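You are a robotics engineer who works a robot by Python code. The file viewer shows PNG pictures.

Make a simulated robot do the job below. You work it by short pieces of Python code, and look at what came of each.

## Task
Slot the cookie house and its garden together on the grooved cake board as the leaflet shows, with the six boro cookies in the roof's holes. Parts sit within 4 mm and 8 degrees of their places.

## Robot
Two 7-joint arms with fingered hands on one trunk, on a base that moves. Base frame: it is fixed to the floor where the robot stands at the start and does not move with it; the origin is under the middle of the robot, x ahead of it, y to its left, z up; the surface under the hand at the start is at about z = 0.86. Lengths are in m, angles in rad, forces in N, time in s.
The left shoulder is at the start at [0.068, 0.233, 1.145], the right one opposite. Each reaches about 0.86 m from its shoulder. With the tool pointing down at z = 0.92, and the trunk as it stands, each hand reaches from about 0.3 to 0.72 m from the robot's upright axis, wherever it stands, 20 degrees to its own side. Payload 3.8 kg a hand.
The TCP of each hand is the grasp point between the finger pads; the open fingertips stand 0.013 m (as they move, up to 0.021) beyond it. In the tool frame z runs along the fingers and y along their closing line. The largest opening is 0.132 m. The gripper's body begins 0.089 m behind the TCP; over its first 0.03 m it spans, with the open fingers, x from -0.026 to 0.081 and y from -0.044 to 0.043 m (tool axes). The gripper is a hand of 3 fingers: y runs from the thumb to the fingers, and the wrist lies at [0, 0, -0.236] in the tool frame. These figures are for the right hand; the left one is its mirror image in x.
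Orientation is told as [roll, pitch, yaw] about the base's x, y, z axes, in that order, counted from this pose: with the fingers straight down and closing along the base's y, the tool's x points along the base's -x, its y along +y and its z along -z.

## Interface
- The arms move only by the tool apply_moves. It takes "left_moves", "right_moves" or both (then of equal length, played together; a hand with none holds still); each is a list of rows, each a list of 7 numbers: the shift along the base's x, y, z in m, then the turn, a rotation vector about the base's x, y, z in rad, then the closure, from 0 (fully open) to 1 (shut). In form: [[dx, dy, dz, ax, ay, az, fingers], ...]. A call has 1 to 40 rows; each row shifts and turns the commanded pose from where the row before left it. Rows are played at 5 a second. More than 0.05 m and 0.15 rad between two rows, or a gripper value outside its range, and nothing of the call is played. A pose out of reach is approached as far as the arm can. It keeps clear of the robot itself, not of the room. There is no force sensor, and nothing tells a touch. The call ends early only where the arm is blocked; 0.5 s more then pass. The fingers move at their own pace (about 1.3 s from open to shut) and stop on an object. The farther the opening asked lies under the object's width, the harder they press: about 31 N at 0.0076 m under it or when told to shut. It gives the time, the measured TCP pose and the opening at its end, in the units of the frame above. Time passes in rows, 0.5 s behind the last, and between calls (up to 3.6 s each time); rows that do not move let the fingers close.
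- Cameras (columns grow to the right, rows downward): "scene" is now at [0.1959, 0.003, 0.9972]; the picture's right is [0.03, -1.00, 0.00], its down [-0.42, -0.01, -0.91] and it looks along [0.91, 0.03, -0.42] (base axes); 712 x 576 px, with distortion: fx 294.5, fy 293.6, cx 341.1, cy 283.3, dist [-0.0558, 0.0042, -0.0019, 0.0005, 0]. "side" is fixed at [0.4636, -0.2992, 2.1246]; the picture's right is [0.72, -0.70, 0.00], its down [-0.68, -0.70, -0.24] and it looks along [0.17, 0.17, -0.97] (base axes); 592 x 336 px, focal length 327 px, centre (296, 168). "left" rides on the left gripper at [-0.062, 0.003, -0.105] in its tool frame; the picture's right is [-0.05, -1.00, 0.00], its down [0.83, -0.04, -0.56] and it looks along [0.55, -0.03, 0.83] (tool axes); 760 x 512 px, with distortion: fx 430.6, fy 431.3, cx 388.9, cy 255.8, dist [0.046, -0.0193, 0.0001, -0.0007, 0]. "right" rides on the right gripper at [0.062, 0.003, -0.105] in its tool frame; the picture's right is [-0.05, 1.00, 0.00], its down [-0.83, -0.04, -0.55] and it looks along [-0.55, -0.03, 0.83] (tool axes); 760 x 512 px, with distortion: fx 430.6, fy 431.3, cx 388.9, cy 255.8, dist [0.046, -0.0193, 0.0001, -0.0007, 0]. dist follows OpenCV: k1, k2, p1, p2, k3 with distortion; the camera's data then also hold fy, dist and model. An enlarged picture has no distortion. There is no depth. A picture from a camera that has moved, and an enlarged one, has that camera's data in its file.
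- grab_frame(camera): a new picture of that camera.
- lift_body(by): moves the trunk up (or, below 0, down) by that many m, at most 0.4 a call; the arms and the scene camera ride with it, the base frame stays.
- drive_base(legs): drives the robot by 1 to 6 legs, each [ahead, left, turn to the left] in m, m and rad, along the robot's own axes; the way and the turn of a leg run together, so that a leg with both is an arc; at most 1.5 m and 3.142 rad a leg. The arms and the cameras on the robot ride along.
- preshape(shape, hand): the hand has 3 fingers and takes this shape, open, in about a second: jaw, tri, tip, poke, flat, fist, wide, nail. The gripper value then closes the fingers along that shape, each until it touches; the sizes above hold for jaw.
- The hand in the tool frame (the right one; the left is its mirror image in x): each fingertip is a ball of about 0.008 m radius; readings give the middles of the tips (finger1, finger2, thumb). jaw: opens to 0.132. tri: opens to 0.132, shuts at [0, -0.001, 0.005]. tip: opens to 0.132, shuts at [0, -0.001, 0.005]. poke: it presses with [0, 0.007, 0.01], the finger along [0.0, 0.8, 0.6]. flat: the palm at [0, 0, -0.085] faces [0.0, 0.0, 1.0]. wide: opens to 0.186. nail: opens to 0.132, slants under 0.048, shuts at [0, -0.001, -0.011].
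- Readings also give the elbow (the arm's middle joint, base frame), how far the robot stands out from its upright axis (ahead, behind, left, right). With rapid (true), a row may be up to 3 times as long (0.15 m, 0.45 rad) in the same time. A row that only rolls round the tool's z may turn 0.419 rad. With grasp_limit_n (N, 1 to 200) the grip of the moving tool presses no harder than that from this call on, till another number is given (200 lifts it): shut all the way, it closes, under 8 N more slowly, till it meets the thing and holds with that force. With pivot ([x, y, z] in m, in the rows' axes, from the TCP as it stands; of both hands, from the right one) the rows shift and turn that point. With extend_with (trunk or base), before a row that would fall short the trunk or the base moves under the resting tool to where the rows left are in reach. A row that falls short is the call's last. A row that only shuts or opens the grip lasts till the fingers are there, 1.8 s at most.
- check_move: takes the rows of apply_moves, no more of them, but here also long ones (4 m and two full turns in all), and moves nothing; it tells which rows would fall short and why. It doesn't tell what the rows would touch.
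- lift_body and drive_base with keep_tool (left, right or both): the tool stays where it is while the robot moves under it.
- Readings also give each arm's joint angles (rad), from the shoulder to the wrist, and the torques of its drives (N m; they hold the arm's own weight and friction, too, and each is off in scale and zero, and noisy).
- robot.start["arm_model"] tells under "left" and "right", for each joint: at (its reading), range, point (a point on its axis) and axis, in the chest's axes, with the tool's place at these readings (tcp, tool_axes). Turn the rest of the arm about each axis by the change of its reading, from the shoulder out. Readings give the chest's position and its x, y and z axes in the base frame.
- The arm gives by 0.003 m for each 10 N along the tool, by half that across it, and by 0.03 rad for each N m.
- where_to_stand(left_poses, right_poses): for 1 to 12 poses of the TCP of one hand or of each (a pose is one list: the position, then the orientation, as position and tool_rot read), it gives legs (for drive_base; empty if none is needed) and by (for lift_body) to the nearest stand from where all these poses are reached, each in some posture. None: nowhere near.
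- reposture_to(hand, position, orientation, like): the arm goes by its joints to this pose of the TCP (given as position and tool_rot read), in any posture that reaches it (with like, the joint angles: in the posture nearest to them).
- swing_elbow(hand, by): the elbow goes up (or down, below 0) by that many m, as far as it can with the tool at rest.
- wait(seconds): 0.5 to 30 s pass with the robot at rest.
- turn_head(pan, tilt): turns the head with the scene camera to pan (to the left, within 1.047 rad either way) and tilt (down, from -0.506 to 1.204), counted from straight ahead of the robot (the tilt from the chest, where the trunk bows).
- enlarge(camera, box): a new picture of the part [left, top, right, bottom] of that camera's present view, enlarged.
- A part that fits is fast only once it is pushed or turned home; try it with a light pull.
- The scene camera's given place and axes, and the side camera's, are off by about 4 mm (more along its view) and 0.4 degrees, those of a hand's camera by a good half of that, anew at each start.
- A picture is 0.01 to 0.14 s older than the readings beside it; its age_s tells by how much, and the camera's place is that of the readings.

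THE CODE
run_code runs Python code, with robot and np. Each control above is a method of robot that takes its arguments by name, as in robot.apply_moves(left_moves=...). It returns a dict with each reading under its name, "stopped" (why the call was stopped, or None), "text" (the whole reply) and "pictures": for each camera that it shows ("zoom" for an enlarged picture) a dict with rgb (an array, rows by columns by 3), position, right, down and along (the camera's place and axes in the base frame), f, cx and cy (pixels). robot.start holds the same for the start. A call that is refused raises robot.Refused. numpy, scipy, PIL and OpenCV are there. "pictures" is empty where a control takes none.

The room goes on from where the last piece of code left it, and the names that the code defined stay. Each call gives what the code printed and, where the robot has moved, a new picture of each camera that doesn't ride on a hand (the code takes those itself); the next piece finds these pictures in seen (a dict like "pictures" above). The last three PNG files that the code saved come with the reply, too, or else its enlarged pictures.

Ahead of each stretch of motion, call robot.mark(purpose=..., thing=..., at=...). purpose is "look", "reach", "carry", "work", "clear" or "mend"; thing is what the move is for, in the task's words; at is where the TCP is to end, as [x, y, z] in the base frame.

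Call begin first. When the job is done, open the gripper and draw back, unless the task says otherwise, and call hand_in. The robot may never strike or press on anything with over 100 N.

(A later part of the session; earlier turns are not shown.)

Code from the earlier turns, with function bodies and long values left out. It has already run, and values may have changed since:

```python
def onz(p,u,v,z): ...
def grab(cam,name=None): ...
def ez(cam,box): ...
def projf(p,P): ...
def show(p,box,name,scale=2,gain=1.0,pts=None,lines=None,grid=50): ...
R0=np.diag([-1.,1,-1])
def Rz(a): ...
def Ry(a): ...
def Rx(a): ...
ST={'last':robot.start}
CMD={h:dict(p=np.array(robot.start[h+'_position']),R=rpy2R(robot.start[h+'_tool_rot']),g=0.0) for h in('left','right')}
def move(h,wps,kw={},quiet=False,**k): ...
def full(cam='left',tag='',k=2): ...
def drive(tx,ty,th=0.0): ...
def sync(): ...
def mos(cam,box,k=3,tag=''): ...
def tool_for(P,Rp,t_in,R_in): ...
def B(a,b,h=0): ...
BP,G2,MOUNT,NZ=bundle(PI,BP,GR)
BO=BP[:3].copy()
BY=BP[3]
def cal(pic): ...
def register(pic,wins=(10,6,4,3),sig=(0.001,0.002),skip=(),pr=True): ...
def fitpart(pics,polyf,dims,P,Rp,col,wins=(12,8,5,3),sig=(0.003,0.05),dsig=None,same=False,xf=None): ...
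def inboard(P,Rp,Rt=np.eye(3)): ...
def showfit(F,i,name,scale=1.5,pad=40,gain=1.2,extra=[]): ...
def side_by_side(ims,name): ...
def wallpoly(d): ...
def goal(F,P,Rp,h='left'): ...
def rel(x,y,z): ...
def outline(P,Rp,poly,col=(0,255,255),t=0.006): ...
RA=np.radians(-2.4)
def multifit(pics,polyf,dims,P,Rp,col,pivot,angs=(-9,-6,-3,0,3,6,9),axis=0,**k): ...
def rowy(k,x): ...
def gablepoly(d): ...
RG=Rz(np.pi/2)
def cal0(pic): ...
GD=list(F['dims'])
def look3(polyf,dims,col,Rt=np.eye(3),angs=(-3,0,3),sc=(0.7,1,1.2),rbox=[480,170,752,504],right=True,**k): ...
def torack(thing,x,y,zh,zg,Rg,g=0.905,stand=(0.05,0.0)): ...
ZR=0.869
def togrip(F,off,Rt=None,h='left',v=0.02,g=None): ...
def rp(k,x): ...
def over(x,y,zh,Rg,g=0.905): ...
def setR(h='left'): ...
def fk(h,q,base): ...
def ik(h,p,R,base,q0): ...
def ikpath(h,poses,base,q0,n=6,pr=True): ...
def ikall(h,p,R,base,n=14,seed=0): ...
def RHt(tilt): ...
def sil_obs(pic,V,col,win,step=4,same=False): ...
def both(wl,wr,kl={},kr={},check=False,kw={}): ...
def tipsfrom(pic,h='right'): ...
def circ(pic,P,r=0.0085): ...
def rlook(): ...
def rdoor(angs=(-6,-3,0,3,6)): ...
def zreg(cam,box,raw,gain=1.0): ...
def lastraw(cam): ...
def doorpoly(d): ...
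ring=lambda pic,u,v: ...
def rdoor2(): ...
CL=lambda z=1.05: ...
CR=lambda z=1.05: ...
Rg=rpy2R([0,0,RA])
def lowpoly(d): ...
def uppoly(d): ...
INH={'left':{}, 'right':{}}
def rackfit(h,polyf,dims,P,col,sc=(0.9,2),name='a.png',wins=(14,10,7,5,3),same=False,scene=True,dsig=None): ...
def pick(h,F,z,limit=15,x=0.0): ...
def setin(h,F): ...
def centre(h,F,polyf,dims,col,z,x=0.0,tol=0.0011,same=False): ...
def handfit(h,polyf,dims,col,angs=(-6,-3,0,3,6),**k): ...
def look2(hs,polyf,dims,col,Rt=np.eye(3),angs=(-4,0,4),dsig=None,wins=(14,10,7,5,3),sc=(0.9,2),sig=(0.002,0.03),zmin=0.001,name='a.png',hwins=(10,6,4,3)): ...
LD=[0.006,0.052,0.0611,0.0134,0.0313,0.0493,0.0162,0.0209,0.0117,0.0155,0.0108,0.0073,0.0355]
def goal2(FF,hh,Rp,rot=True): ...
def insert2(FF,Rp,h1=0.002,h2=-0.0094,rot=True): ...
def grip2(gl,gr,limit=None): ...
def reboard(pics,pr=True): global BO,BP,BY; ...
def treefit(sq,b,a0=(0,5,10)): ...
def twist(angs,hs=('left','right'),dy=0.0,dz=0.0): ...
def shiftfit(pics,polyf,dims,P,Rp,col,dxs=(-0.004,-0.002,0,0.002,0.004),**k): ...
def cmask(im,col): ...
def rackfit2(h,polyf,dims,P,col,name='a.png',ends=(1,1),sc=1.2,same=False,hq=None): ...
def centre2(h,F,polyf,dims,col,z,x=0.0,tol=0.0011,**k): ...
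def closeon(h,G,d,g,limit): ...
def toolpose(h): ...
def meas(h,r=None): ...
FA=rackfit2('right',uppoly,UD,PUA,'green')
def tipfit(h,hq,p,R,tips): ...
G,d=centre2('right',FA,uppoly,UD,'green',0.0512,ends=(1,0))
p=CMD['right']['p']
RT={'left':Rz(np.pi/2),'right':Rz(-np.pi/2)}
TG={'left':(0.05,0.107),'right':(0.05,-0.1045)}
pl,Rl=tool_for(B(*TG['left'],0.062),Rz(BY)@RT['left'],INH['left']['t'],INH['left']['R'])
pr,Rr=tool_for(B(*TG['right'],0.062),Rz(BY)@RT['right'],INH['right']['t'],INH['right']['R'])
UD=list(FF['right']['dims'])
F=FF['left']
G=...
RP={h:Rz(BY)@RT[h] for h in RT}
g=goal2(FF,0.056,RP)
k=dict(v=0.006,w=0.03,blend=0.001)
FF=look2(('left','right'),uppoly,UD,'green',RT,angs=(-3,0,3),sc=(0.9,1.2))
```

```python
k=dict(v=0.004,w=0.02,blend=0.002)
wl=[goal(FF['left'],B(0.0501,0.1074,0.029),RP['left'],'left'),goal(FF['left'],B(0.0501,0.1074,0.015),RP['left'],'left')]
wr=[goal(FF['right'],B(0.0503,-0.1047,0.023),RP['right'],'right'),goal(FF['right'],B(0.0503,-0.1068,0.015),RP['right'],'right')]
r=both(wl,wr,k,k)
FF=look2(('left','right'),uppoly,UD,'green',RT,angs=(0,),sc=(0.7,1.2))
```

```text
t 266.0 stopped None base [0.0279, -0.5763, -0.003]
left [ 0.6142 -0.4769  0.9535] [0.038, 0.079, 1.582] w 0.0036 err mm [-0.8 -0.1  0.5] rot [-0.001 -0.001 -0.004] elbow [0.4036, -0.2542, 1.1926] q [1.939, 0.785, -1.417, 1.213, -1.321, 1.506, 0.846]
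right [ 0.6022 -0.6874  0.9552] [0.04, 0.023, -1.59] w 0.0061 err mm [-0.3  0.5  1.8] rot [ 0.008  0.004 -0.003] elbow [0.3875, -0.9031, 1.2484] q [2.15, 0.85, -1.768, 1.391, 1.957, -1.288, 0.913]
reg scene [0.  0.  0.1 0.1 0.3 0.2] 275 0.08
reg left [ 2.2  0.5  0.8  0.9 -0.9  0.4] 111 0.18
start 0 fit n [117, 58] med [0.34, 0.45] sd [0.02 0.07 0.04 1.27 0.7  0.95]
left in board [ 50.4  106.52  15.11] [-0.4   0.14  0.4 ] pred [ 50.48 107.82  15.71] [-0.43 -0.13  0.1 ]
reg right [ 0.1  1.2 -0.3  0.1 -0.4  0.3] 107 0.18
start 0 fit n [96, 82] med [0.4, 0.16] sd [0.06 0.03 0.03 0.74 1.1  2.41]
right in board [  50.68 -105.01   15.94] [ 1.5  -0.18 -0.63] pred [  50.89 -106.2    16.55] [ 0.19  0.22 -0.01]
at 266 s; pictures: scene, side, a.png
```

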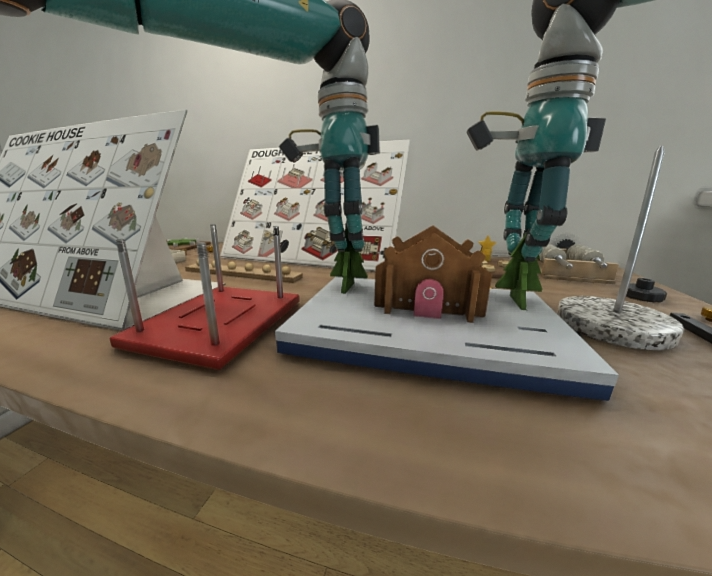

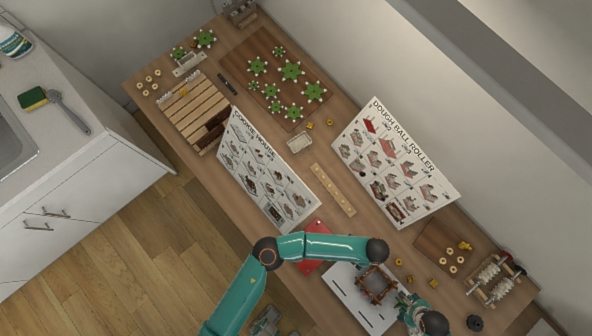

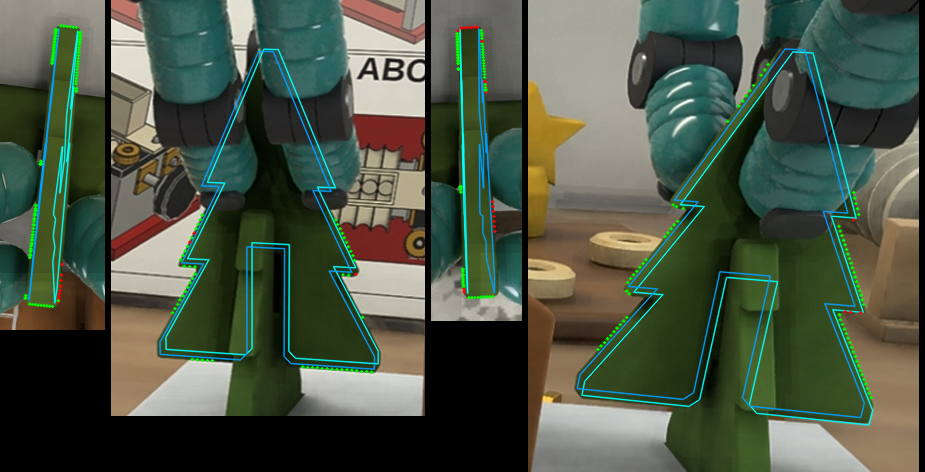

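```python
robot.mark(purpose='clear',thing='upper tree halves',at=CL(1.06).tolist())
r=grip2([0.87],[0.87])
def treecheck(name='a.png'):
    sq=register(mos('scene',[290,225,570,330],6),sig=(0.002,0.002));sq['zmin']=BO[2]+0.001;L=[]
    for b in(0.107,-0.107):
        G=multifit([sq],uppoly,UD,B(0.05,b,0),Rz(BY)@RG,'green',B(0.05,b,0),(-4,0,4),1,wins=(14,10,7,5,3),sig=(0.001,0.02));print('upper',inboard(G['P'],G['R'],RG))
        L+=outline(B(0.05,b,-0.01),Rz(BY),lowpoly(LD),(255,0,255))+outline(B(0.05,b,0),Rz(BY)@RG,uppoly(UD))[1:]
    ims=[]
    for b in(0.107,-0.107):
        uv=projf(sq,B(0.05,b,0.04))[0];ims.append(show(sq,[uv[0]-190,uv[1]-230,uv[0]+190,uv[1]+260],None,scale=1.4,gain=1.5,lines=L,grid=0))
    side_by_side(ims,name);return sq
sq=treecheck()
```

```text
267.2 None 0.0157 [[-0.0124, 0.0159, 0.0047], [0.0121, 0.0171, 0.0058], [-0.0002, -0.0181, 0.005]] 0.017 [[0.012, 0.0159, 0.0049], [-0.0118, 0.0162, 0.0054], [0.0007, -0.0173, 0.0042]]
reg scene [ 0.1 -0.   0.1  0.1 -0.2  0.2] 252 0.1
start 0 fit n [73] med [0.2] sd [ 0.87  0.19  0.2   2.47 10.81 10.1 ]
upper (array([ 50.6 , 107.74,   0.1 ]), array([ 0.07, -0.12, -3.35]))
start 4 fit n [102] med [0.14] sd [0.47 0.19 0.12 3.18 8.34 5.82]
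upper (array([  50.64, -107.8 ,    0.44]), array([-0.02, -0.37,  0.98]))
at 267 s; pictures: scene, side, a.png
```

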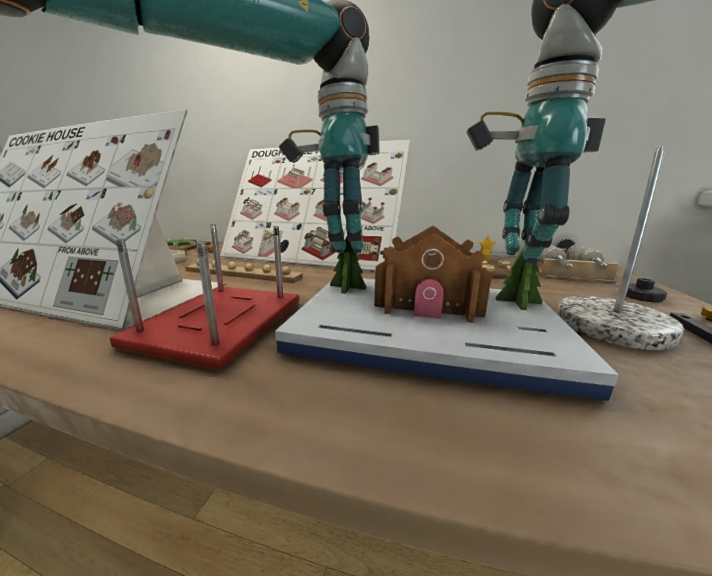

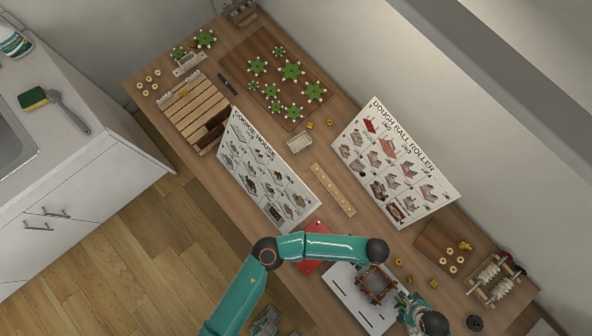

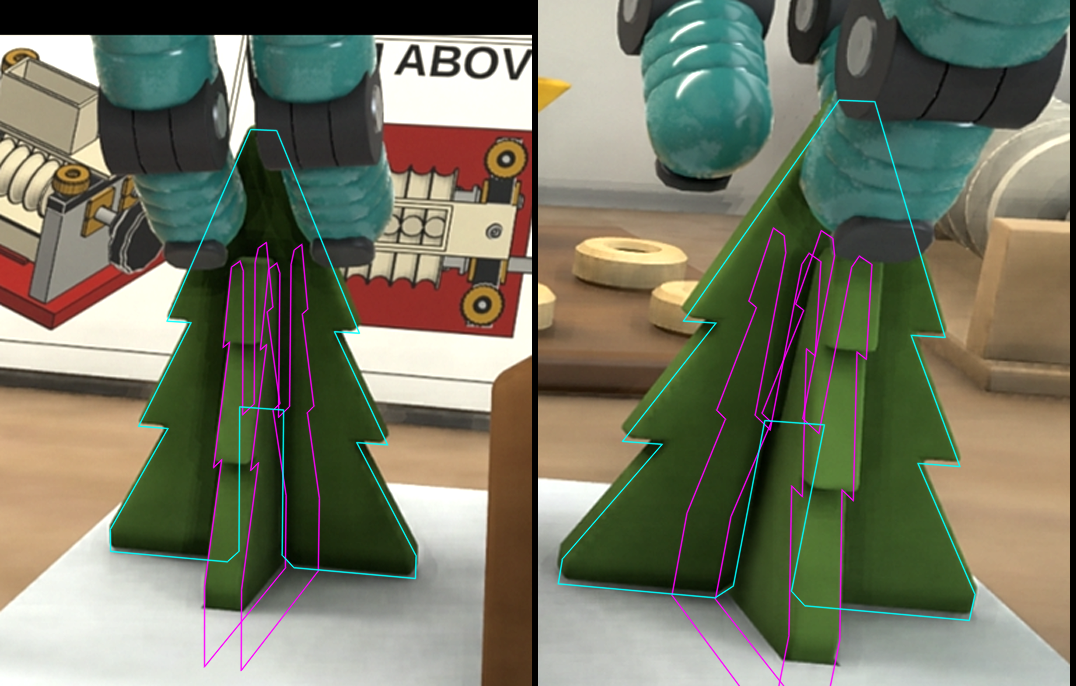

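```python
SL=np.arctan2(GD[3]-GD[2],GD[1]/2);print(np.degrees(SL))
def roofpoly(d):
    t,L,H=d;return [(-L/2,0),(L/2,0),(L/2,H),(-L/2,H)]
RFD=[0.006,0.130,0.0873];ZH=0.0389
def roofpose(side,lift=0.0,a=0.0305,ds=0.0,db=0.0):
    """side +1 left, -1 right; returns origin (eave centre, mid thickness) and axes"""
    U=np.array([0,-side*np.cos(SL),np.sin(SL)]);N=np.array([0,side*np.sin(SL),np.cos(SL)])
    o=np.array([a,db,GD[3]])-U*(GD[7]+ZH+ds)+N*(0.003+lift);X=np.array([1.,0,0])
    return B(*o),Rz(BY)@np.stack([X,np.cross(U,X),U],1)
tL,RL_=np.array([0.004,0,0.0835]),R0.copy()                       # left TCP in the roof's frame
tR,RR_=np.array([-0.060,0,0.061]),Ry(-np.radians(85))@Rz(np.pi)@R0  # right TCP in the roof's frame
PRA=rp(1,0.5265);PRB=rp(2,0.5985)
ql=np.array([1.984,1.297,-1.131,2.096,-1.168,1.709,-0.312]);qr=np.array([2.278,1.323,-1.475,2.072,2.066,-1.571,-0.9])
for base in[(-0.06,0.24,0)]:
    b=np.array([base[0],base[1],0]);print(base)
    ikpath('left',[(PRA+Rz(RA)@tL,Rg),(PRA+Rz(RA)@tL+[0,0,0.13],Rg),(b+[0.44,0.2,1.09],Rg)],base,ql)
    RB_=Rz(RA)@RR_;pb=PRB+Rz(RA)@tR
    q=ikpath('right',[(b+[0.46,-0.15,1.06],Rz(1.4)@Ry(0.1)@R0),(b+[0.52,-0.06,1.02],Ry(-0.7)@Rz(2.2)@R0),(pb+[-0.02,0,0.03],RB_),(pb,RB_),(pb+[0,0,0.04],RB_),(pb+[-0.05,0,0.2],RB_),(b+[0.52,-0.12,1.23],RB_)],base,qr)
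for base in[(-0.05,-0.56,0)]:
    b=np.array([base[0],base[1],0]);print(base);P,Rp=roofpose(-1);P2,Rp2=roofpose(1)
    ikpath('left',[(P+Rp@tL+[0,0,0.07],Rp@RL_),(P+Rp@tL,Rp@RL_)],base,ql)
    ikpath('right',[(P2+Rp2@tR+[0,0,0.08],Rp2@RR_),(P2+Rp2@tR,Rp2@RR_),(P2+Rp2@tR-[0.03,0,0],Rp2@RR_)],base,q)
```

```text
32.95451932831709
(-0.06, 0.24, 0)
  err 0.0000 q [ 2.01  0.46 -1.34  0.95 -1.46  1.61 -0.69] margin 0.40 elbow [0.329 0.454 1.174] wrist [0.531 0.234 1.189]
  err 0.0000 q [ 2.22  0.41 -1.29  0.7  -1.38  1.82 -0.81] margin 0.19 elbow [0.311 0.421 1.241] wrist [0.531 0.234 1.319]
  err 0.0000 q [ 2.05  1.28 -1.14  1.86 -1.17  1.81 -0.49] margin 0.19 elbow [0.23  0.685 1.244] wrist [0.38  0.44  1.326]
  err 0.0000 q [ 2.18  1.09 -1.39  1.77  1.94 -1.73 -1.8 ] margin 0.27 elbow [ 0.263 -0.149  1.264] wrist [0.404 0.113 1.295]
  err 0.0000 q [ 2.14  0.96 -1.47  2.13  1.14 -1.45 -2.06] margin 0.38 elbow [ 0.288 -0.115  1.246] wrist [0.308 0.18  1.201]
  err 0.0000 q [ 2.18  0.31 -2.08  1.84  0.38 -1.74 -2.27] margin 0.27 elbow [0.318 0.08  1.198] wrist [0.283 0.282 0.981]
  err 0.0000 q [ 2.1   0.29 -2.11  1.73  0.32 -1.69 -2.28] margin 0.32 elbow [0.322 0.079 1.169] wrist [0.303 0.282 0.951]
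  err 0.0000 q [ 2.16  0.35 -2.05  1.8   0.34 -1.69 -2.34] margin 0.32 elbow [0.321 0.066 1.197] wrist [0.303 0.282 0.991]
  err 0.0000 q [ 2.44  0.55 -1.81  2.06  0.59 -1.75 -2.52] margin 0.25 elbow [0.286 0.029 1.306] wrist [0.253 0.282 1.151]
  err 0.0000 q [ 2.61  1.18 -1.78  2.43  0.65 -1.59 -2.76] margin 0.08 elbow [ 0.203 -0.153  1.347] wrist [0.225 0.13  1.251]
(-0.05, -0.56, 0)
  err 0.0000 q [ 1.75  0.64 -0.9   0.84 -0.97  1.31 -1.13] margin 0.70 elbow [ 0.335 -0.264  1.121] wrist [ 0.603 -0.388  1.173]
  err 0.0000 q [ 1.65  0.61 -0.92  0.84 -0.99  1.24 -1.22] margin 0.77 elbow [ 0.331 -0.263  1.084] wrist [ 0.603 -0.388  1.103]
  err 0.0000 q [ 1.98  0.62 -1.69  2.04  0.09 -1.79 -1.73] margin 0.22 elbow [ 0.338 -0.827  1.169] wrist [ 0.293 -0.555  1.053]
  err 0.0000 q [ 1.83  0.53 -1.78  1.94 -0.07 -1.79 -1.66] margin 0.22 elbow [ 0.34  -0.816  1.111] wrist [ 0.293 -0.555  0.973]
  err 0.0000 q [ 1.81  0.52 -1.77  2.02 -0.09 -1.89 -1.69] margin 0.12 elbow [ 0.339 -0.814  1.101] wrist [ 0.263 -0.555  0.973]
at 267 s; pictures: none, as the robot has not moved
```

```python
lq=register(full('left'),sig=(0.002,0.002));sq=register(mos('scene',[340,215,530,335],5),sig=(0.002,0.002));GAB={}
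for a in(-0.0095,0.0705):
    G=fitpart([lq,sq],gablepoly,GD,B(a,0,0),Rz(BY)@RG,'brown',wins=(10,7,5,3),sig=(0.001,0.01));GAB[a]=G
    print(inboard(G['P'],G['R'],RG),'tabs a',[round(float(inboard(G['P']+G['R']@[s*0.045,0,0.064],G['R'])[0][0]),1) for s in(1,-1)])
show(lq,[0,0,1488,800],'a.png',scale=0.8,gain=1.2,grid=0,lines=sum([outline(G['P'],G['R'],gablepoly(GD)) for G in GAB.values()],[]))
pl,pr=CMD['left']['p'],CMD['right']['p']
r=both([(pl+[0,0,0.06],None),((0.54,-0.45,1.06),Rz(0.8)@R0),(rel(0.43,0.18,1.06),Rg)],[(pr+[0,0,0.06],None),((0.53,-0.70,1.06),Rz(-0.7)@R0),(rel(0.43,-0.17,1.06),Rz(0.1)@R0)],dict(w=0.14),dict(w=0.14))
robot.mark(purpose='reach',thing='first roof panel',at=(PRA+Rz(RA)@tL).tolist())
r=drive(-0.06,0.24);sync()
pg=PRA+Rz(RA)@(tL+[0,0.0013,0])
r=move('left',[((0.48,0.29,1.05),Rg),(pg+[0,0,0.07],None),(pg+[0,0,0.035],None)],g=0.9,gspan=(0,0.5))
hq=cal0(full('left'));sq=cal0(mos('scene',[330,190,520,350],4))
F=fitpart([hq],roofpoly,RFD,PRA,Rz(RA),'dark',sig=(0.002,0.002),wins=(14,10,7,5,3),same=True);p,R=meas('left');print(F['P'],'TCP in part',(F['R'].T@(p-F['P'])*1000).round(1))
side_by_side([showfit(F,0,None,0.7,pad=250),show(sq,[0,0,900,700],None,scale=0.8,gain=1.4,grid=0,lines=outline(F['P'],F['R'],roofpoly(RFD))+outline(PRB,Rz(RA),roofpoly(RFD)))],'b.png')
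```

```text
reg left [ 2.2  0.1  1.1  0.6 -1.   0.4] 101 0.15
reg scene [ 0.  -0.   0.1 -0.  -0.1  0.2] 212 0.06
fit n [19, 91] med [0.16, 0.15] sd [0.12 0.03 0.04 0.72 2.74 3.2 ]
(array([-8.94,  0.25,  0.15]), array([-0.06, -0.14,  0.13])) tabs a [-9.2, -9.0]
fit n [62, 127] med [0.28, 0.13] sd [0.09 0.05 0.02 0.71 1.32 0.59]
(array([70.3 ,  0.88,  0.21]), array([ 0.01, -0.1 ,  0.2 ])) tabs a [70.0, 70.3]
t 270.9 stopped None base [0.0279, -0.5763, -0.003]
left [ 0.4588 -0.3982  1.0597] [-0.004, -0.001, -0.043] w 0.0157 err mm [ 0.4 -0.6 -0.3] rot [-0.004 -0.001 -0.001] elbow [0.3288, -0.135, 1.2415] q [1.991, 1.253, -1.171, 1.955, -1.21, 1.723, -0.415]
right [ 0.4571 -0.7487  1.0603] [0.006, 0.004, 0.099] w 0.0173 err mm [-0.3 -1.1  0.3] rot [ 0.006  0.005 -0.001] elbow [0.3115, -1.0081, 1.2848] q [2.239, 1.267, -1.492, 1.948, 2.023, -1.571, -0.527]
t 278.5 stopped None base [-0.0599, 0.2412, -0.004]
left [0.3713 0.4196 1.0593] [-0.003, -0.004, -0.045] w 0.0157 err mm [ 0.5  0.1 -0.7] rot [-0.003 -0.004 -0.002] elbow [0.2355, 0.6825, 1.2401] q [1.991, 1.255, -1.169, 1.957, -1.211, 1.721, -0.415]
right [0.3707 0.0685 1.0607] [0.004, 0.004, 0.099] w 0.0173 err mm [ 1.3 -1.   0.7] rot [ 0.004  0.004 -0.   ] elbow [0.2188, -0.1935, 1.2802] q [2.239, 1.267, -1.494, 1.948, 2.021, -1.569, -0.525]
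t 280.9 stopped None base [-0.0599, 0.2413, -0.004]
left [0.5323 0.2347 0.9874] [-0.004, -0.004, -0.045] w 0.0122 err mm [ 1.7 -0.7 -0.1] rot [-0.004 -0.004 -0.003] elbow [0.3261, 0.4507, 1.1925] q [2.033, 0.459, -1.311, 0.927, -1.449, 1.651, -0.703]
fit n [113] med [0.3] sd [1.16 0.06 1.21 0.76 2.   0.52]
[0.5283 0.2323 0.8698] TCP in part [  3.9   1.3 117.3]
at 281 s; pictures: scene, side, a.png, b.png
```

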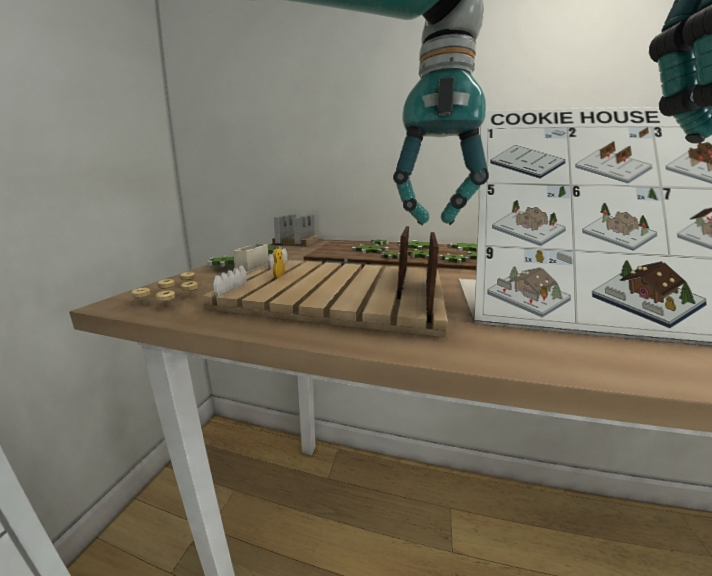

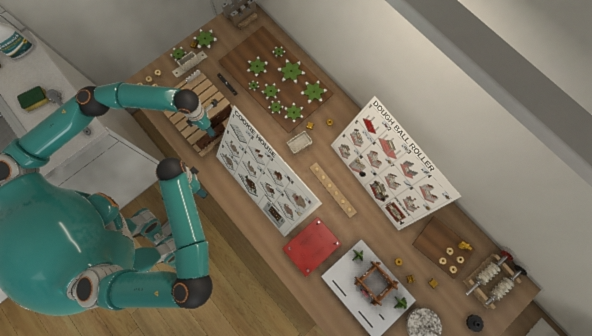

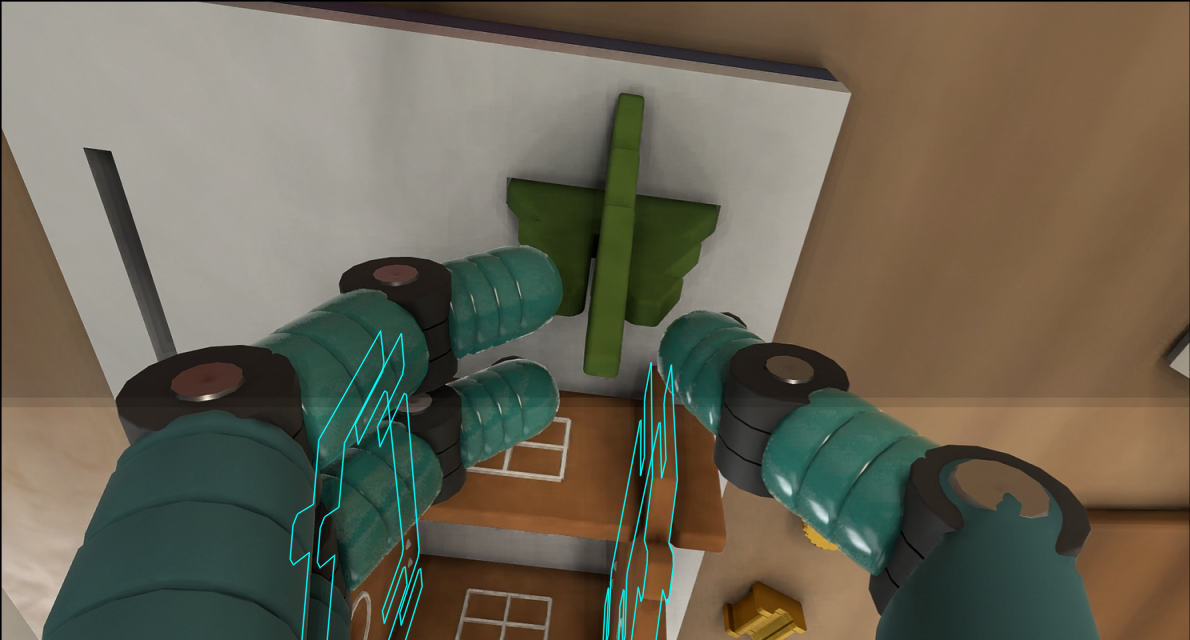

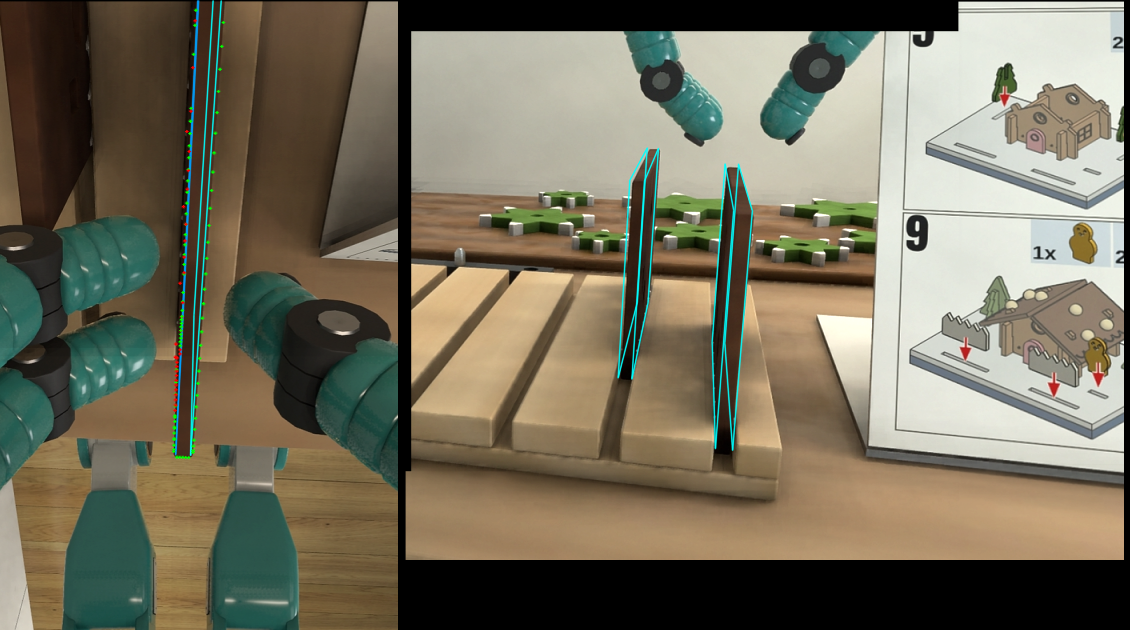

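```python
F['R']=Rz(RA);F['P'][2]=ZR;F['P'][0]=0.5275
r=togrip(F,(0.006,0.0013,0.083))
hq=cal0(full('left'));G=fitpart([hq],roofpoly,RFD,F['P'],Rz(RA),'dark',sig=(0.001,0.002),wins=(14,10,7,5,3),same=True);p,R=meas('left');tp_=G['R'].T@(p-G['P'])*1000;print('TCP in part',tp_.round(1))
d=np.array([0,0.8*(1.3-tp_[1])/1000,0]) if abs(1.3-tp_[1])>1.1 else np.zeros(3)
r=closeon('left',G,d,1.0,25)
robot.mark(purpose='carry',thing='first roof panel',at=rel(0.44,0.2,1.09).tolist())
p=CMD['left']['p'];r=move('left',[(p+[0,0,0.03],None)],v=0.02);print(r['left_fingertips'])
RB_=Rz(RA)@RR_;pb=PRB+Rz(RA)@tR
wl=[(p+[-0.01,0.005,0.11],None),((0.45,0.38,1.09),None),(rel(0.44,0.22,1.09),None)]
wr=[(rel(0.46,-0.16,1.06),Rz(1.4)@Ry(0.1)@R0),(rel(0.52,-0.07,1.02),Ry(-0.7)@Rz(2.2)@R0),(pb+[-0.03,0,0.015],RB_)]
r=both(wl,wr,{},dict(g=0.85,w=0.14),check=True)
```

```text
t 281.9 stopped None base [-0.0599, 0.2413, -0.004]
left [0.5335 0.2338 0.9519] [-0.003, -0.006, -0.042] w 0.0122 err mm [ 1.6  0.4 -0.5] rot [-0.003 -0.006 -0.   ] elbow [0.3313, 0.4547, 1.1775] q [1.983, 0.449, -1.33, 0.941, -1.475, 1.599, -0.695]
fit n [83] med [0.12] sd [0.92 0.06 0.71 0.75 2.08 0.4 ]
TCP in part [ 7.1  0.7 84. ]
t 283.1 stopped None base [-0.0599, 0.2413, -0.004]
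left [0.5335 0.234  0.9518] [-0.002, -0.006, -0.042] w 0.0021 err mm [ 1.6  0.6 -0.6] rot [-0.002 -0.006 -0.   ] elbow [0.3313, 0.4547, 1.1775] q [1.983, 0.449, -1.33, 0.941, -1.475, 1.599, -0.695]
[[-0.0118, 0.0094, 0.005], [0.0121, 0.008, 0.0046], [0.0007, -0.0084, 0.0032]]
t 284.2 stopped None base [-0.0599, 0.2413, -0.004]
left [0.5339 0.2337 0.9833] [-0.003, -0.004, -0.042] w 0.0021 err mm [2.  0.3 0.9] rot [-0.003 -0.004 -0.   ] elbow [0.3279, 0.4478, 1.1922] q [2.028, 0.452, -1.312, 0.916, -1.454, 1.646, -0.707]
[[-0.0118, 0.0094, 0.005], [0.0121, 0.008, 0.0046], [0.0007, -0.0084, 0.0032]]
28 every row is in reach
left fingertips at the last pose, as now bent (base frame): [[0.395, 0.468, 1.085], [0.371, 0.468, 1.085], [0.383, 0.452, 1.086]]
right fingertips at the last pose, as now bent (base frame): [[0.514, 0.256, 0.956], [0.512, 0.256, 0.932], [0.514, 0.289, 0.944]]
at 284 s; pictures: scene, side, 787_zoom.png, 788_zoom.png, 789_zoom.png
```

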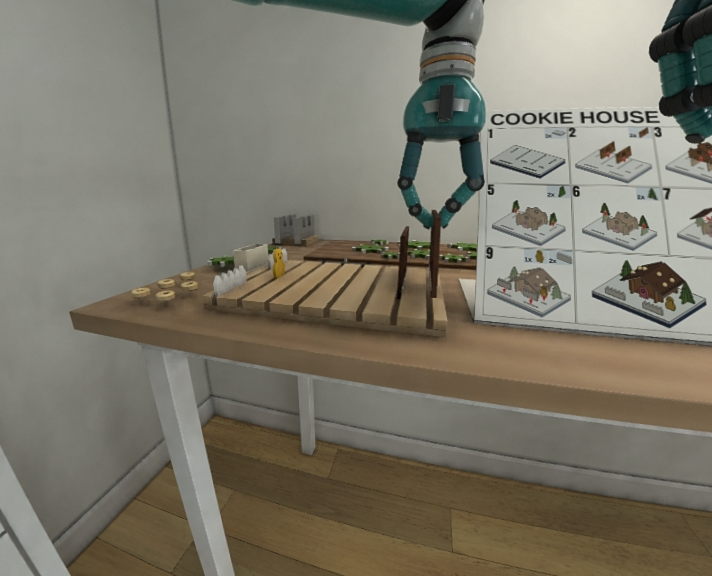

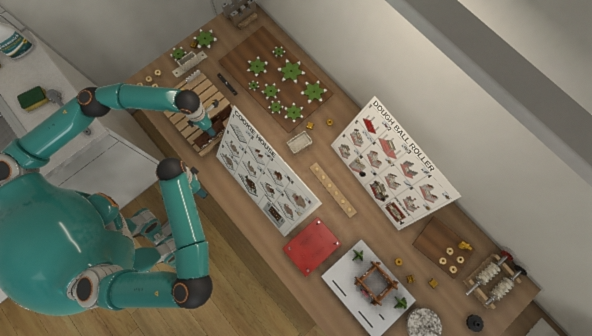

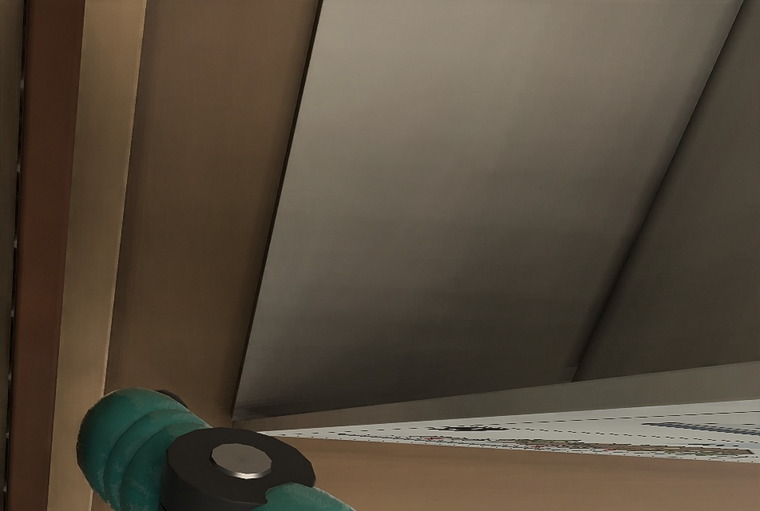

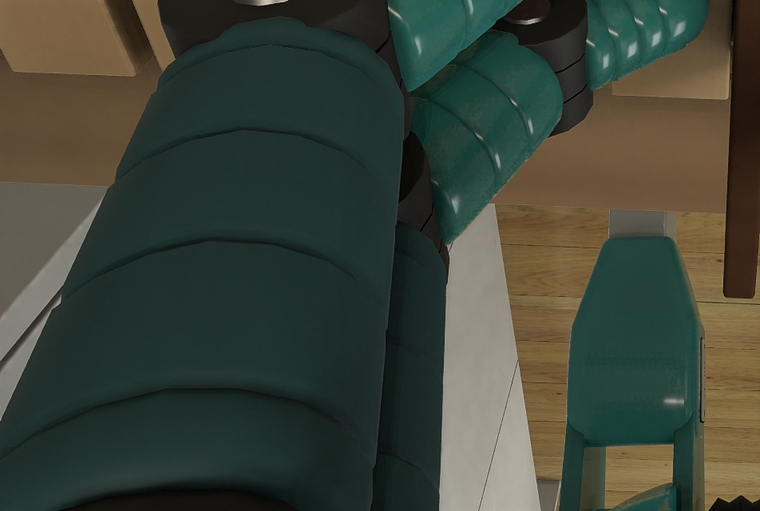

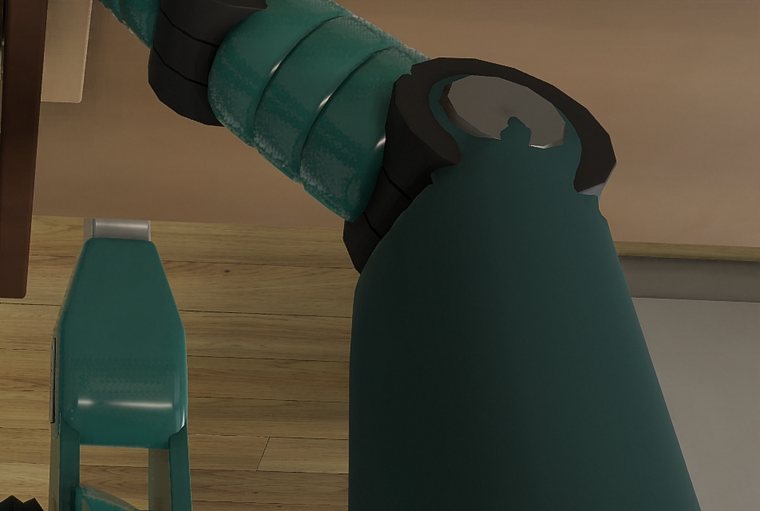

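```python
robot.mark(purpose='reach',thing='second roof panel',at=pb.tolist())
r=both(wl,wr,{},dict(g=0.85,w=0.14))
hq=cal0(full('right'));hq['zmin']=ZR+0.013;lq=cal0(full('left'))
F=fitpart([hq],roofpoly,RFD,PRB,Rz(RA),'dark',sig=(0.002,0.002),wins=(14,10,7,5,3));p,R=meas('right');print(F['P'],'TCP in part',(F['R'].T@(p-F['P'])*1000).round(1))
showfit(F,0,'a.png',0.9,pad=300);
```

```text
t 290.2 stopped None base [-0.0599, 0.2413, -0.004]
left [0.3835 0.46   1.0887] [-0.003, -0.006, -0.042] w 0.0021 err mm [ 2.5  0.5 -1.3] rot [-0.003 -0.006 -0.   ] elbow [0.2178, 0.6976, 1.247] q [2.009, 1.33, -1.134, 1.874, -1.185, 1.805, -0.543]
right [0.5081 0.2733 0.9445] [-0.029, 1.49, 3.066] w 0.019 err mm [-0.5  0.7 -0.5] rot [ 0.002 -0.007 -0.005] elbow [0.3181, 0.0925, 1.1873] q [2.143, 0.258, -2.117, 1.827, 0.377, -1.772, -2.225]
fit n [18] med [0.11] sd [4.35 0.21 1.04 1.94 2.   2.11]
[0.6086 0.2716 0.8663] TCP in part [-100.5   -1.2   78.6]
at 290 s; pictures: scene, side, a.png
```

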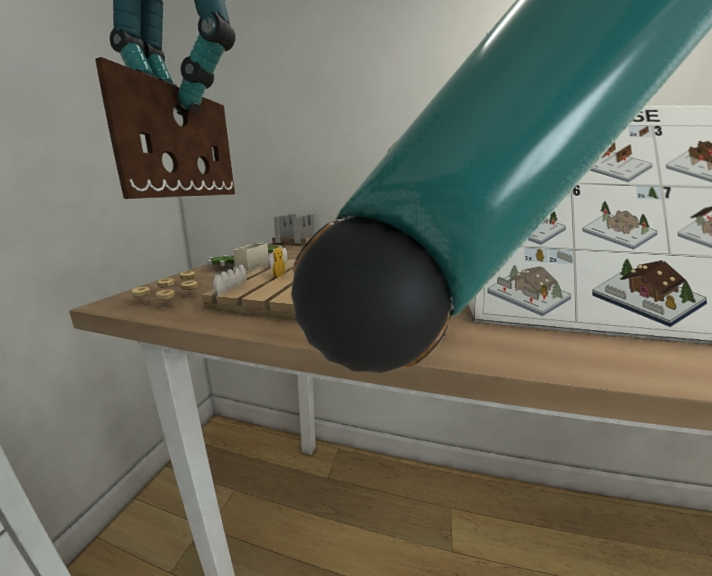

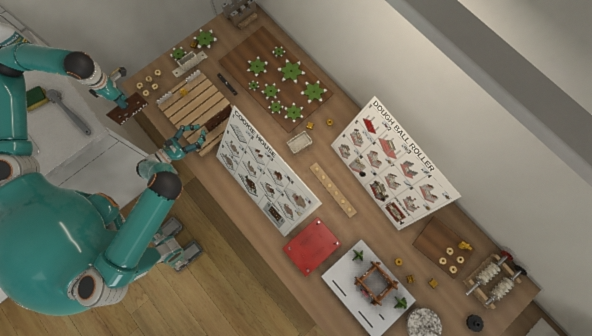

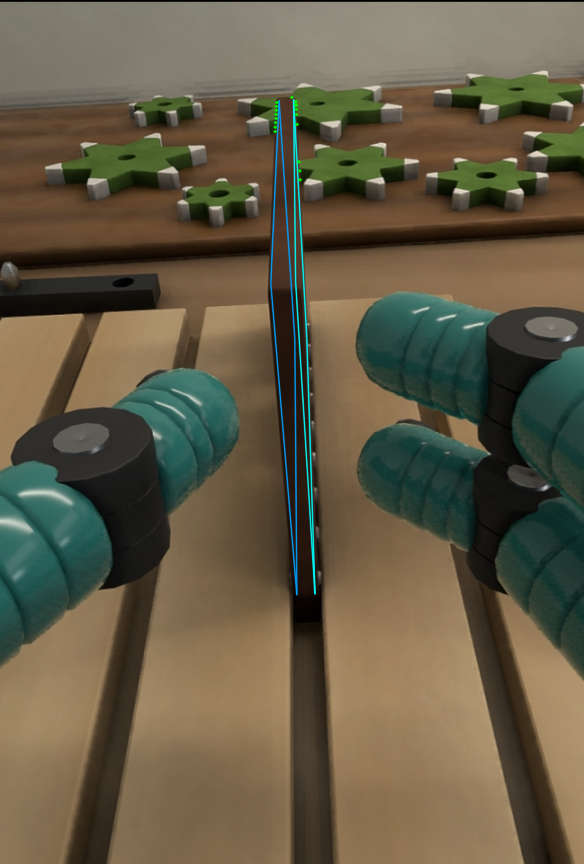

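```python
import inspect
np.set_printoptions(precision=4,suppress=True)
for k in ['RFD','tL','RL_','tR','RR_','PRB','pb','RB_','BP','COL','CH','CMD','INH','TOFF','YOFF','RA']:
    print(k,globals().get(k))
```

```text
RFD [0.006, 0.13, 0.0873]
tL [0.004  0.     0.0835]
RL_ [[-1.  0.  0.]
 [ 0.  1.  0.]
 [ 0.  0. -1.]]
tR [-0.06   0.     0.061]
RR_ [[ 0.0872 -0.      0.9962]
 [-0.     -1.      0.    ]
 [ 0.9962 -0.     -0.0872]]
PRB [0.5985 0.27   0.869 ]
pb [0.5386 0.2726 0.93  ]
RB_ [[ 0.0871 -0.0419  0.9953]
 [-0.0036 -0.9991 -0.0417]
 [ 0.9962 -0.     -0.0872]]
BP [ 0.5572 -0.5775  0.888  -0.0575]
COL {'brown': <function <lambda> at 0x7f59555fa520>, 'dark': <function <lambda> at 0x7f59555fa5c0>, 'green': <function <lambda> at 0x7f595526a2a0>, 'pink': <function <lambda> at 0x7f59555fa480>, 'yellow': <function <lambda> at 0x7f59555fa3e0>, 'white': <function <lambda> at 0x7f59555fa700>}
CH {'brown': array([ 1.,  0., -1.]), 'dark': array([ 1. , -0.5, -0.5]), 'green': array([ 0.,  1., -1.]), 'pink': array([ 1., -1.,  0.]), 'yellow': array([ 0.5,  0.5, -1. ])}
CMD {'left': {'p': array([0.381 , 0.4595, 1.09  ]), 'R': array([[-0.9991,  0.0419,  0.    ],
       [ 0.0419,  0.9991,  0.    ],
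       [ 0.    ,  0.    , -1.    ]]), 'g': 1.0}, 'right': {'p': array([0.5086, 0.2726, 0.945 ]), 'R': array([[ 0.0871, -0.0419,  0.9953],
       [-0.0036, -0.9991, -0.0417],
       [ 0.9962, -0.    , -0.0872]]), 'g': 0.85}}
INH {'left': {'t': array([ 0.0075, -0.0007,  0.0839]), 'R': array([[-1.    ,  0.0014, -0.0051],
       [ 0.0015,  1.    , -0.0028],
       [ 0.0051, -0.0028, -1.    ]])}, 'right': {'t': array([ 0.0017, -0.0021,  0.0502]), 'R': array([[-0.9988, -0.0486, -0.0039],
       [-0.0488,  0.9981,  0.0383],
       [ 0.0021,  0.0384, -0.9993]])}}
TOFF [-0.0013 -0.0005 -0.0043]
YOFF {'left': 0.0013, 'right': -0.0003}
RA -0.041887902047863905
at 290 s; pictures: none, as the robot has not moved
```

```python
rq=cal0(full('right'));lq=cal0(full('left'))
c=grab('scene');c['cam']='scene'
ol=outline(PRB,Rz(RA),roofpoly(RFD))
show(rq,[0,0,*rq['rgb'].shape[1::-1]],'a.png',scale=0.8,gain=1.3,lines=ol,grid=100)
show(lq,[0,0,*lq['rgb'].shape[1::-1]],'b.png',scale=0.6,gain=1.3,lines=ol,grid=100)
show(cal(c),[0,0,712,576],'c.png',scale=1.5,lines=ol)
print(rq['rgb'].shape,rq['position'],rq['f'])
```

```text
(1005, 1488, 3) [0.4129 0.2743 1.0164] 858.9
at 290 s; pictures: a.png, b.png, c.png
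```

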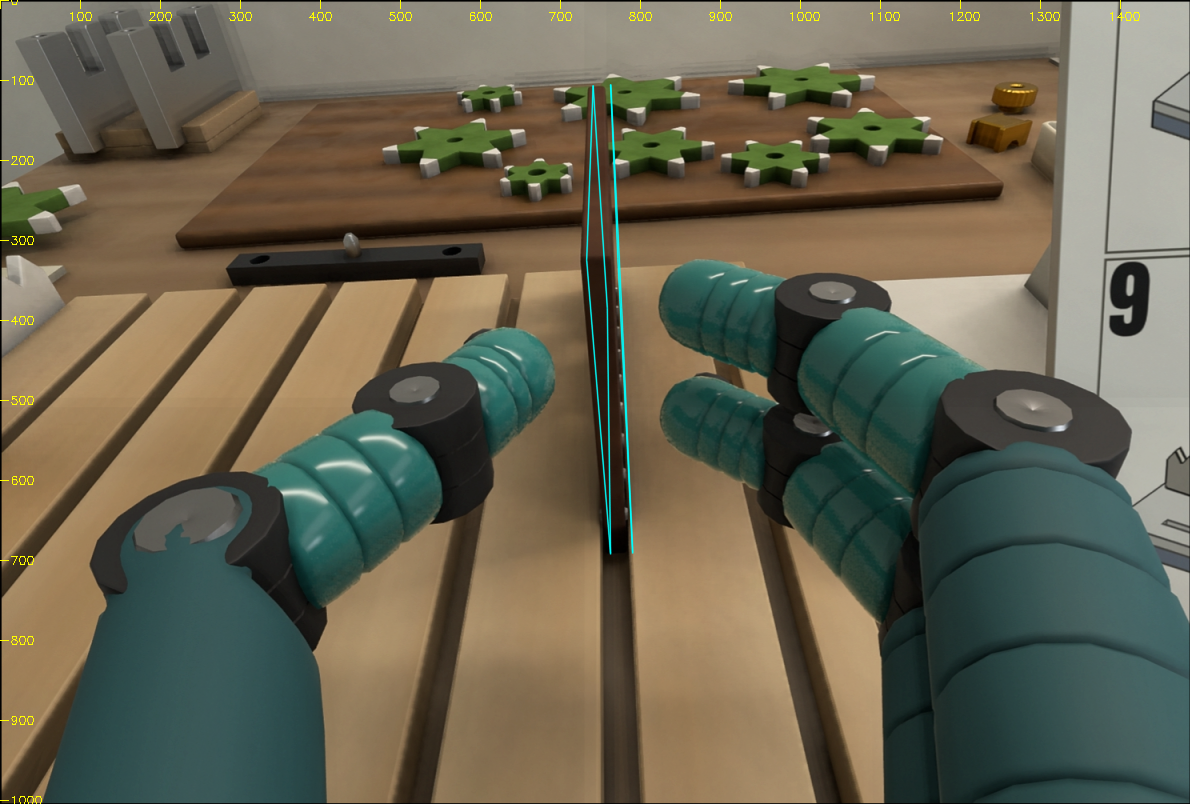

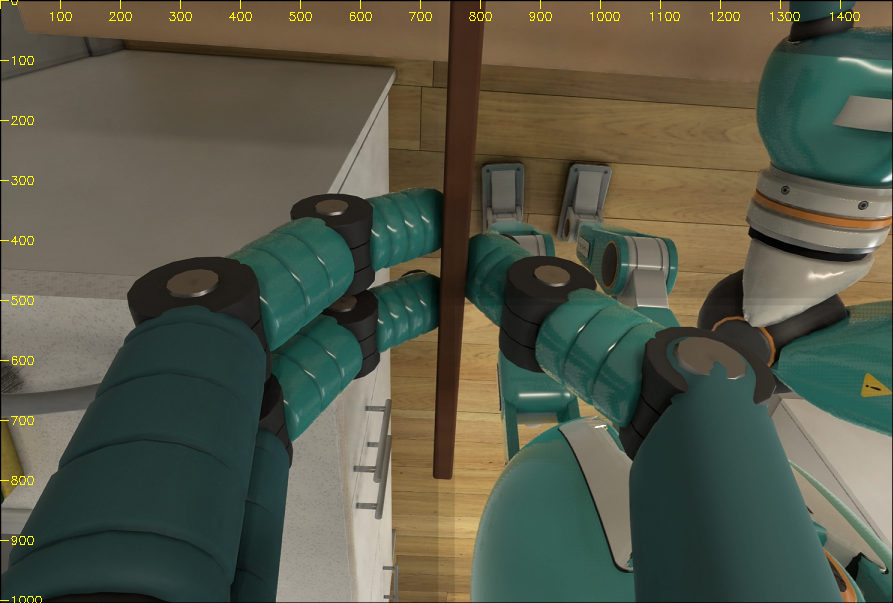

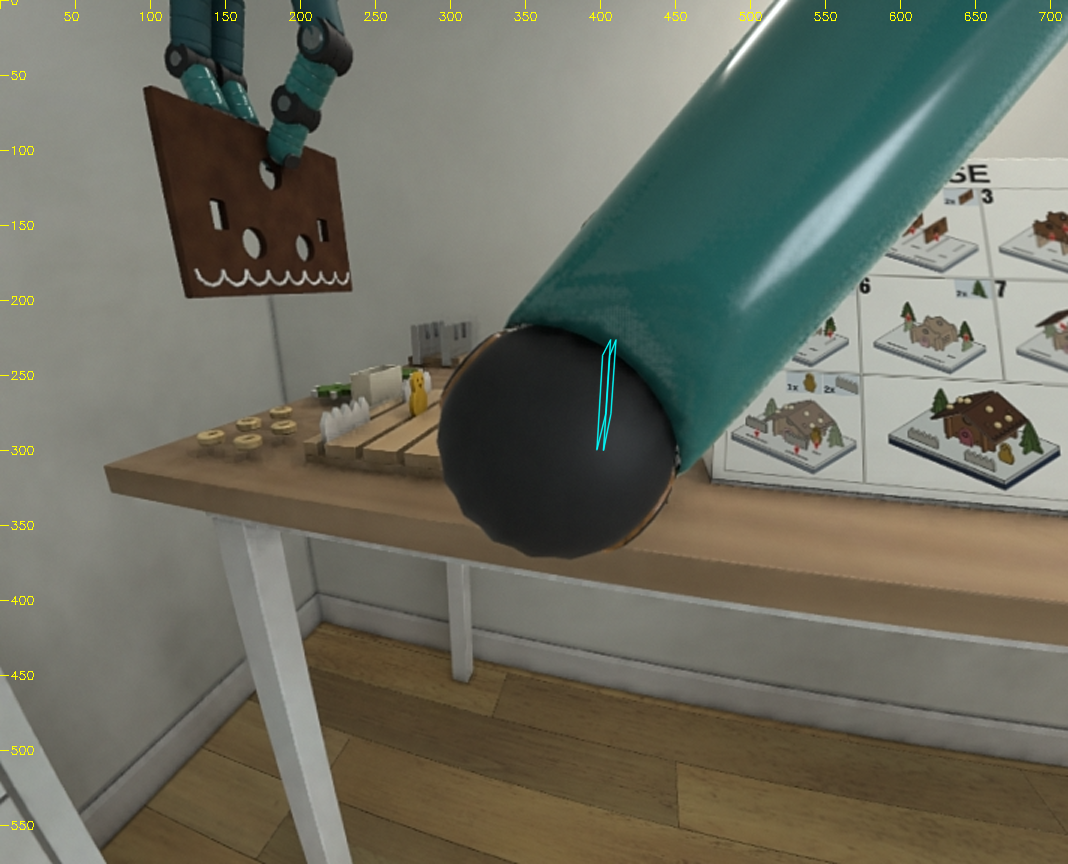

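```python
ims=[show(rq,b,None,scale=5,gain=2.2,lines=ol,grid=20) for b in ([715,85,795,165],[715,285,795,365],[735,650,815,730])]
ims2=[show(rq,b,None,scale=5,gain=2.2,grid=20) for b in ([715,85,795,165],[715,285,795,365],[735,650,815,730])]
side_by_side(ims,'a.png');side_by_side(ims2,'b.png')
```

```text
at 290 s; pictures: a.png, b.png
```

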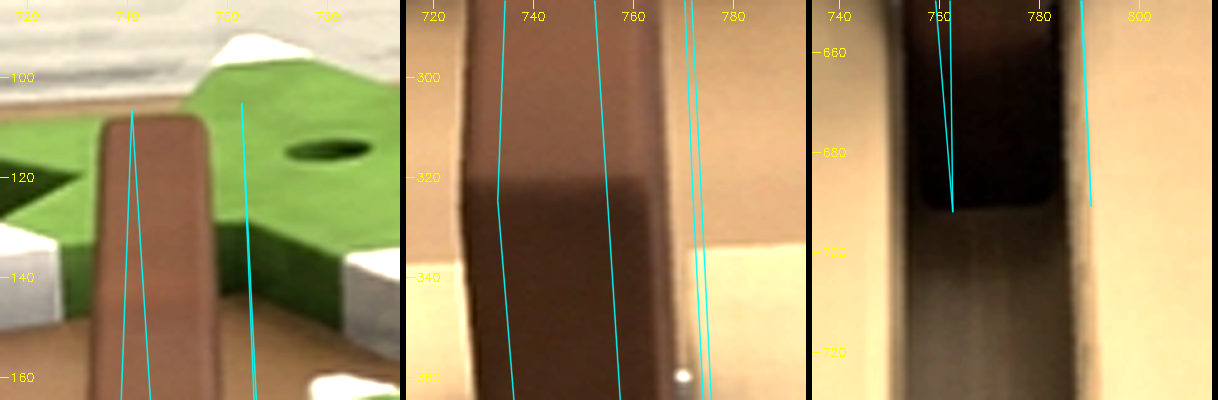

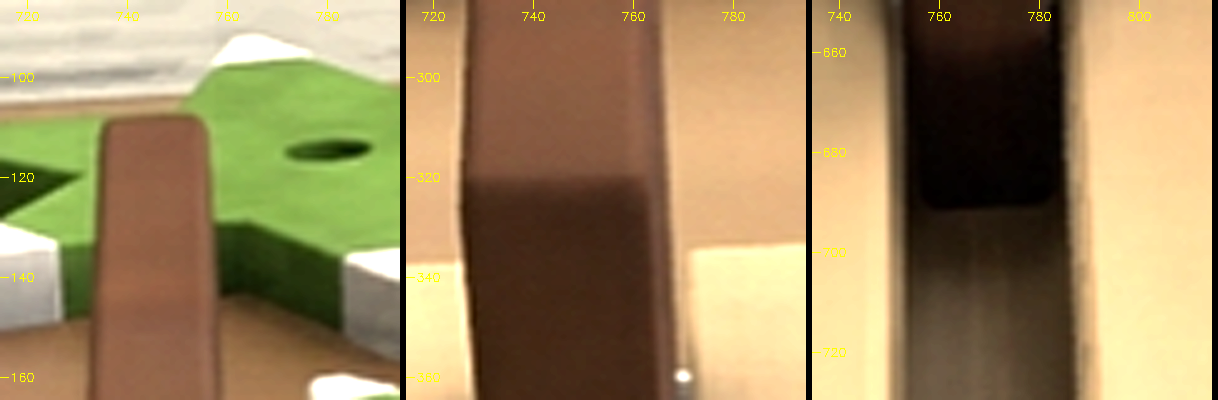

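```python
a=onz(rq,745.3,322,ZR+0.0870);b=onz(rq,745.5,107.5,ZR+0.0870);c_=onz(rq,769.5,691,ZR+0.0003)
print(a,b,c_,np.linalg.norm(a-b))
p,R=meas('right');print(p,R, CMD['right']['p'])
PB=(a+b)/2;PB[0]=a[0]+0.0647;PB[2]=ZR;print(PB, Rz(RA).T@(p-PB)*1000)
tips=np.array(ST['last']['right_fingertips']);print((tips@R.T+p-PB)@Rz(RA)*1000)
show(rq,[600,200,1100,620],'a.png',scale=2,gain=1.3,lines=sum([circ(rq,p+R@t,0.008) for t in tips],[])+outline(PB,Rz(RA),roofpoly(RFD)))
```

```text
[0.5349 0.2738 0.956 ] [0.6634 0.2691 0.956 ] [0.5336 0.2743 0.8693] 0.1285940700370642
[0.5082 0.2745 0.9449] [[ 0.0799 -0.044   0.9958]
 [-0.0069 -0.999  -0.0436]
 [ 0.9968 -0.0033 -0.0801]] [0.5086 0.2726 0.945 ]
[0.5996 0.2714 0.869 ] [-91.4413  -0.7324  75.8642]
[[-85.2662 -18.1828  86.944 ]
 [-87.8785 -18.0976  63.1771]
 [-87.6797  17.0632  74.822 ]]
at 290 s; pictures: a.png
```

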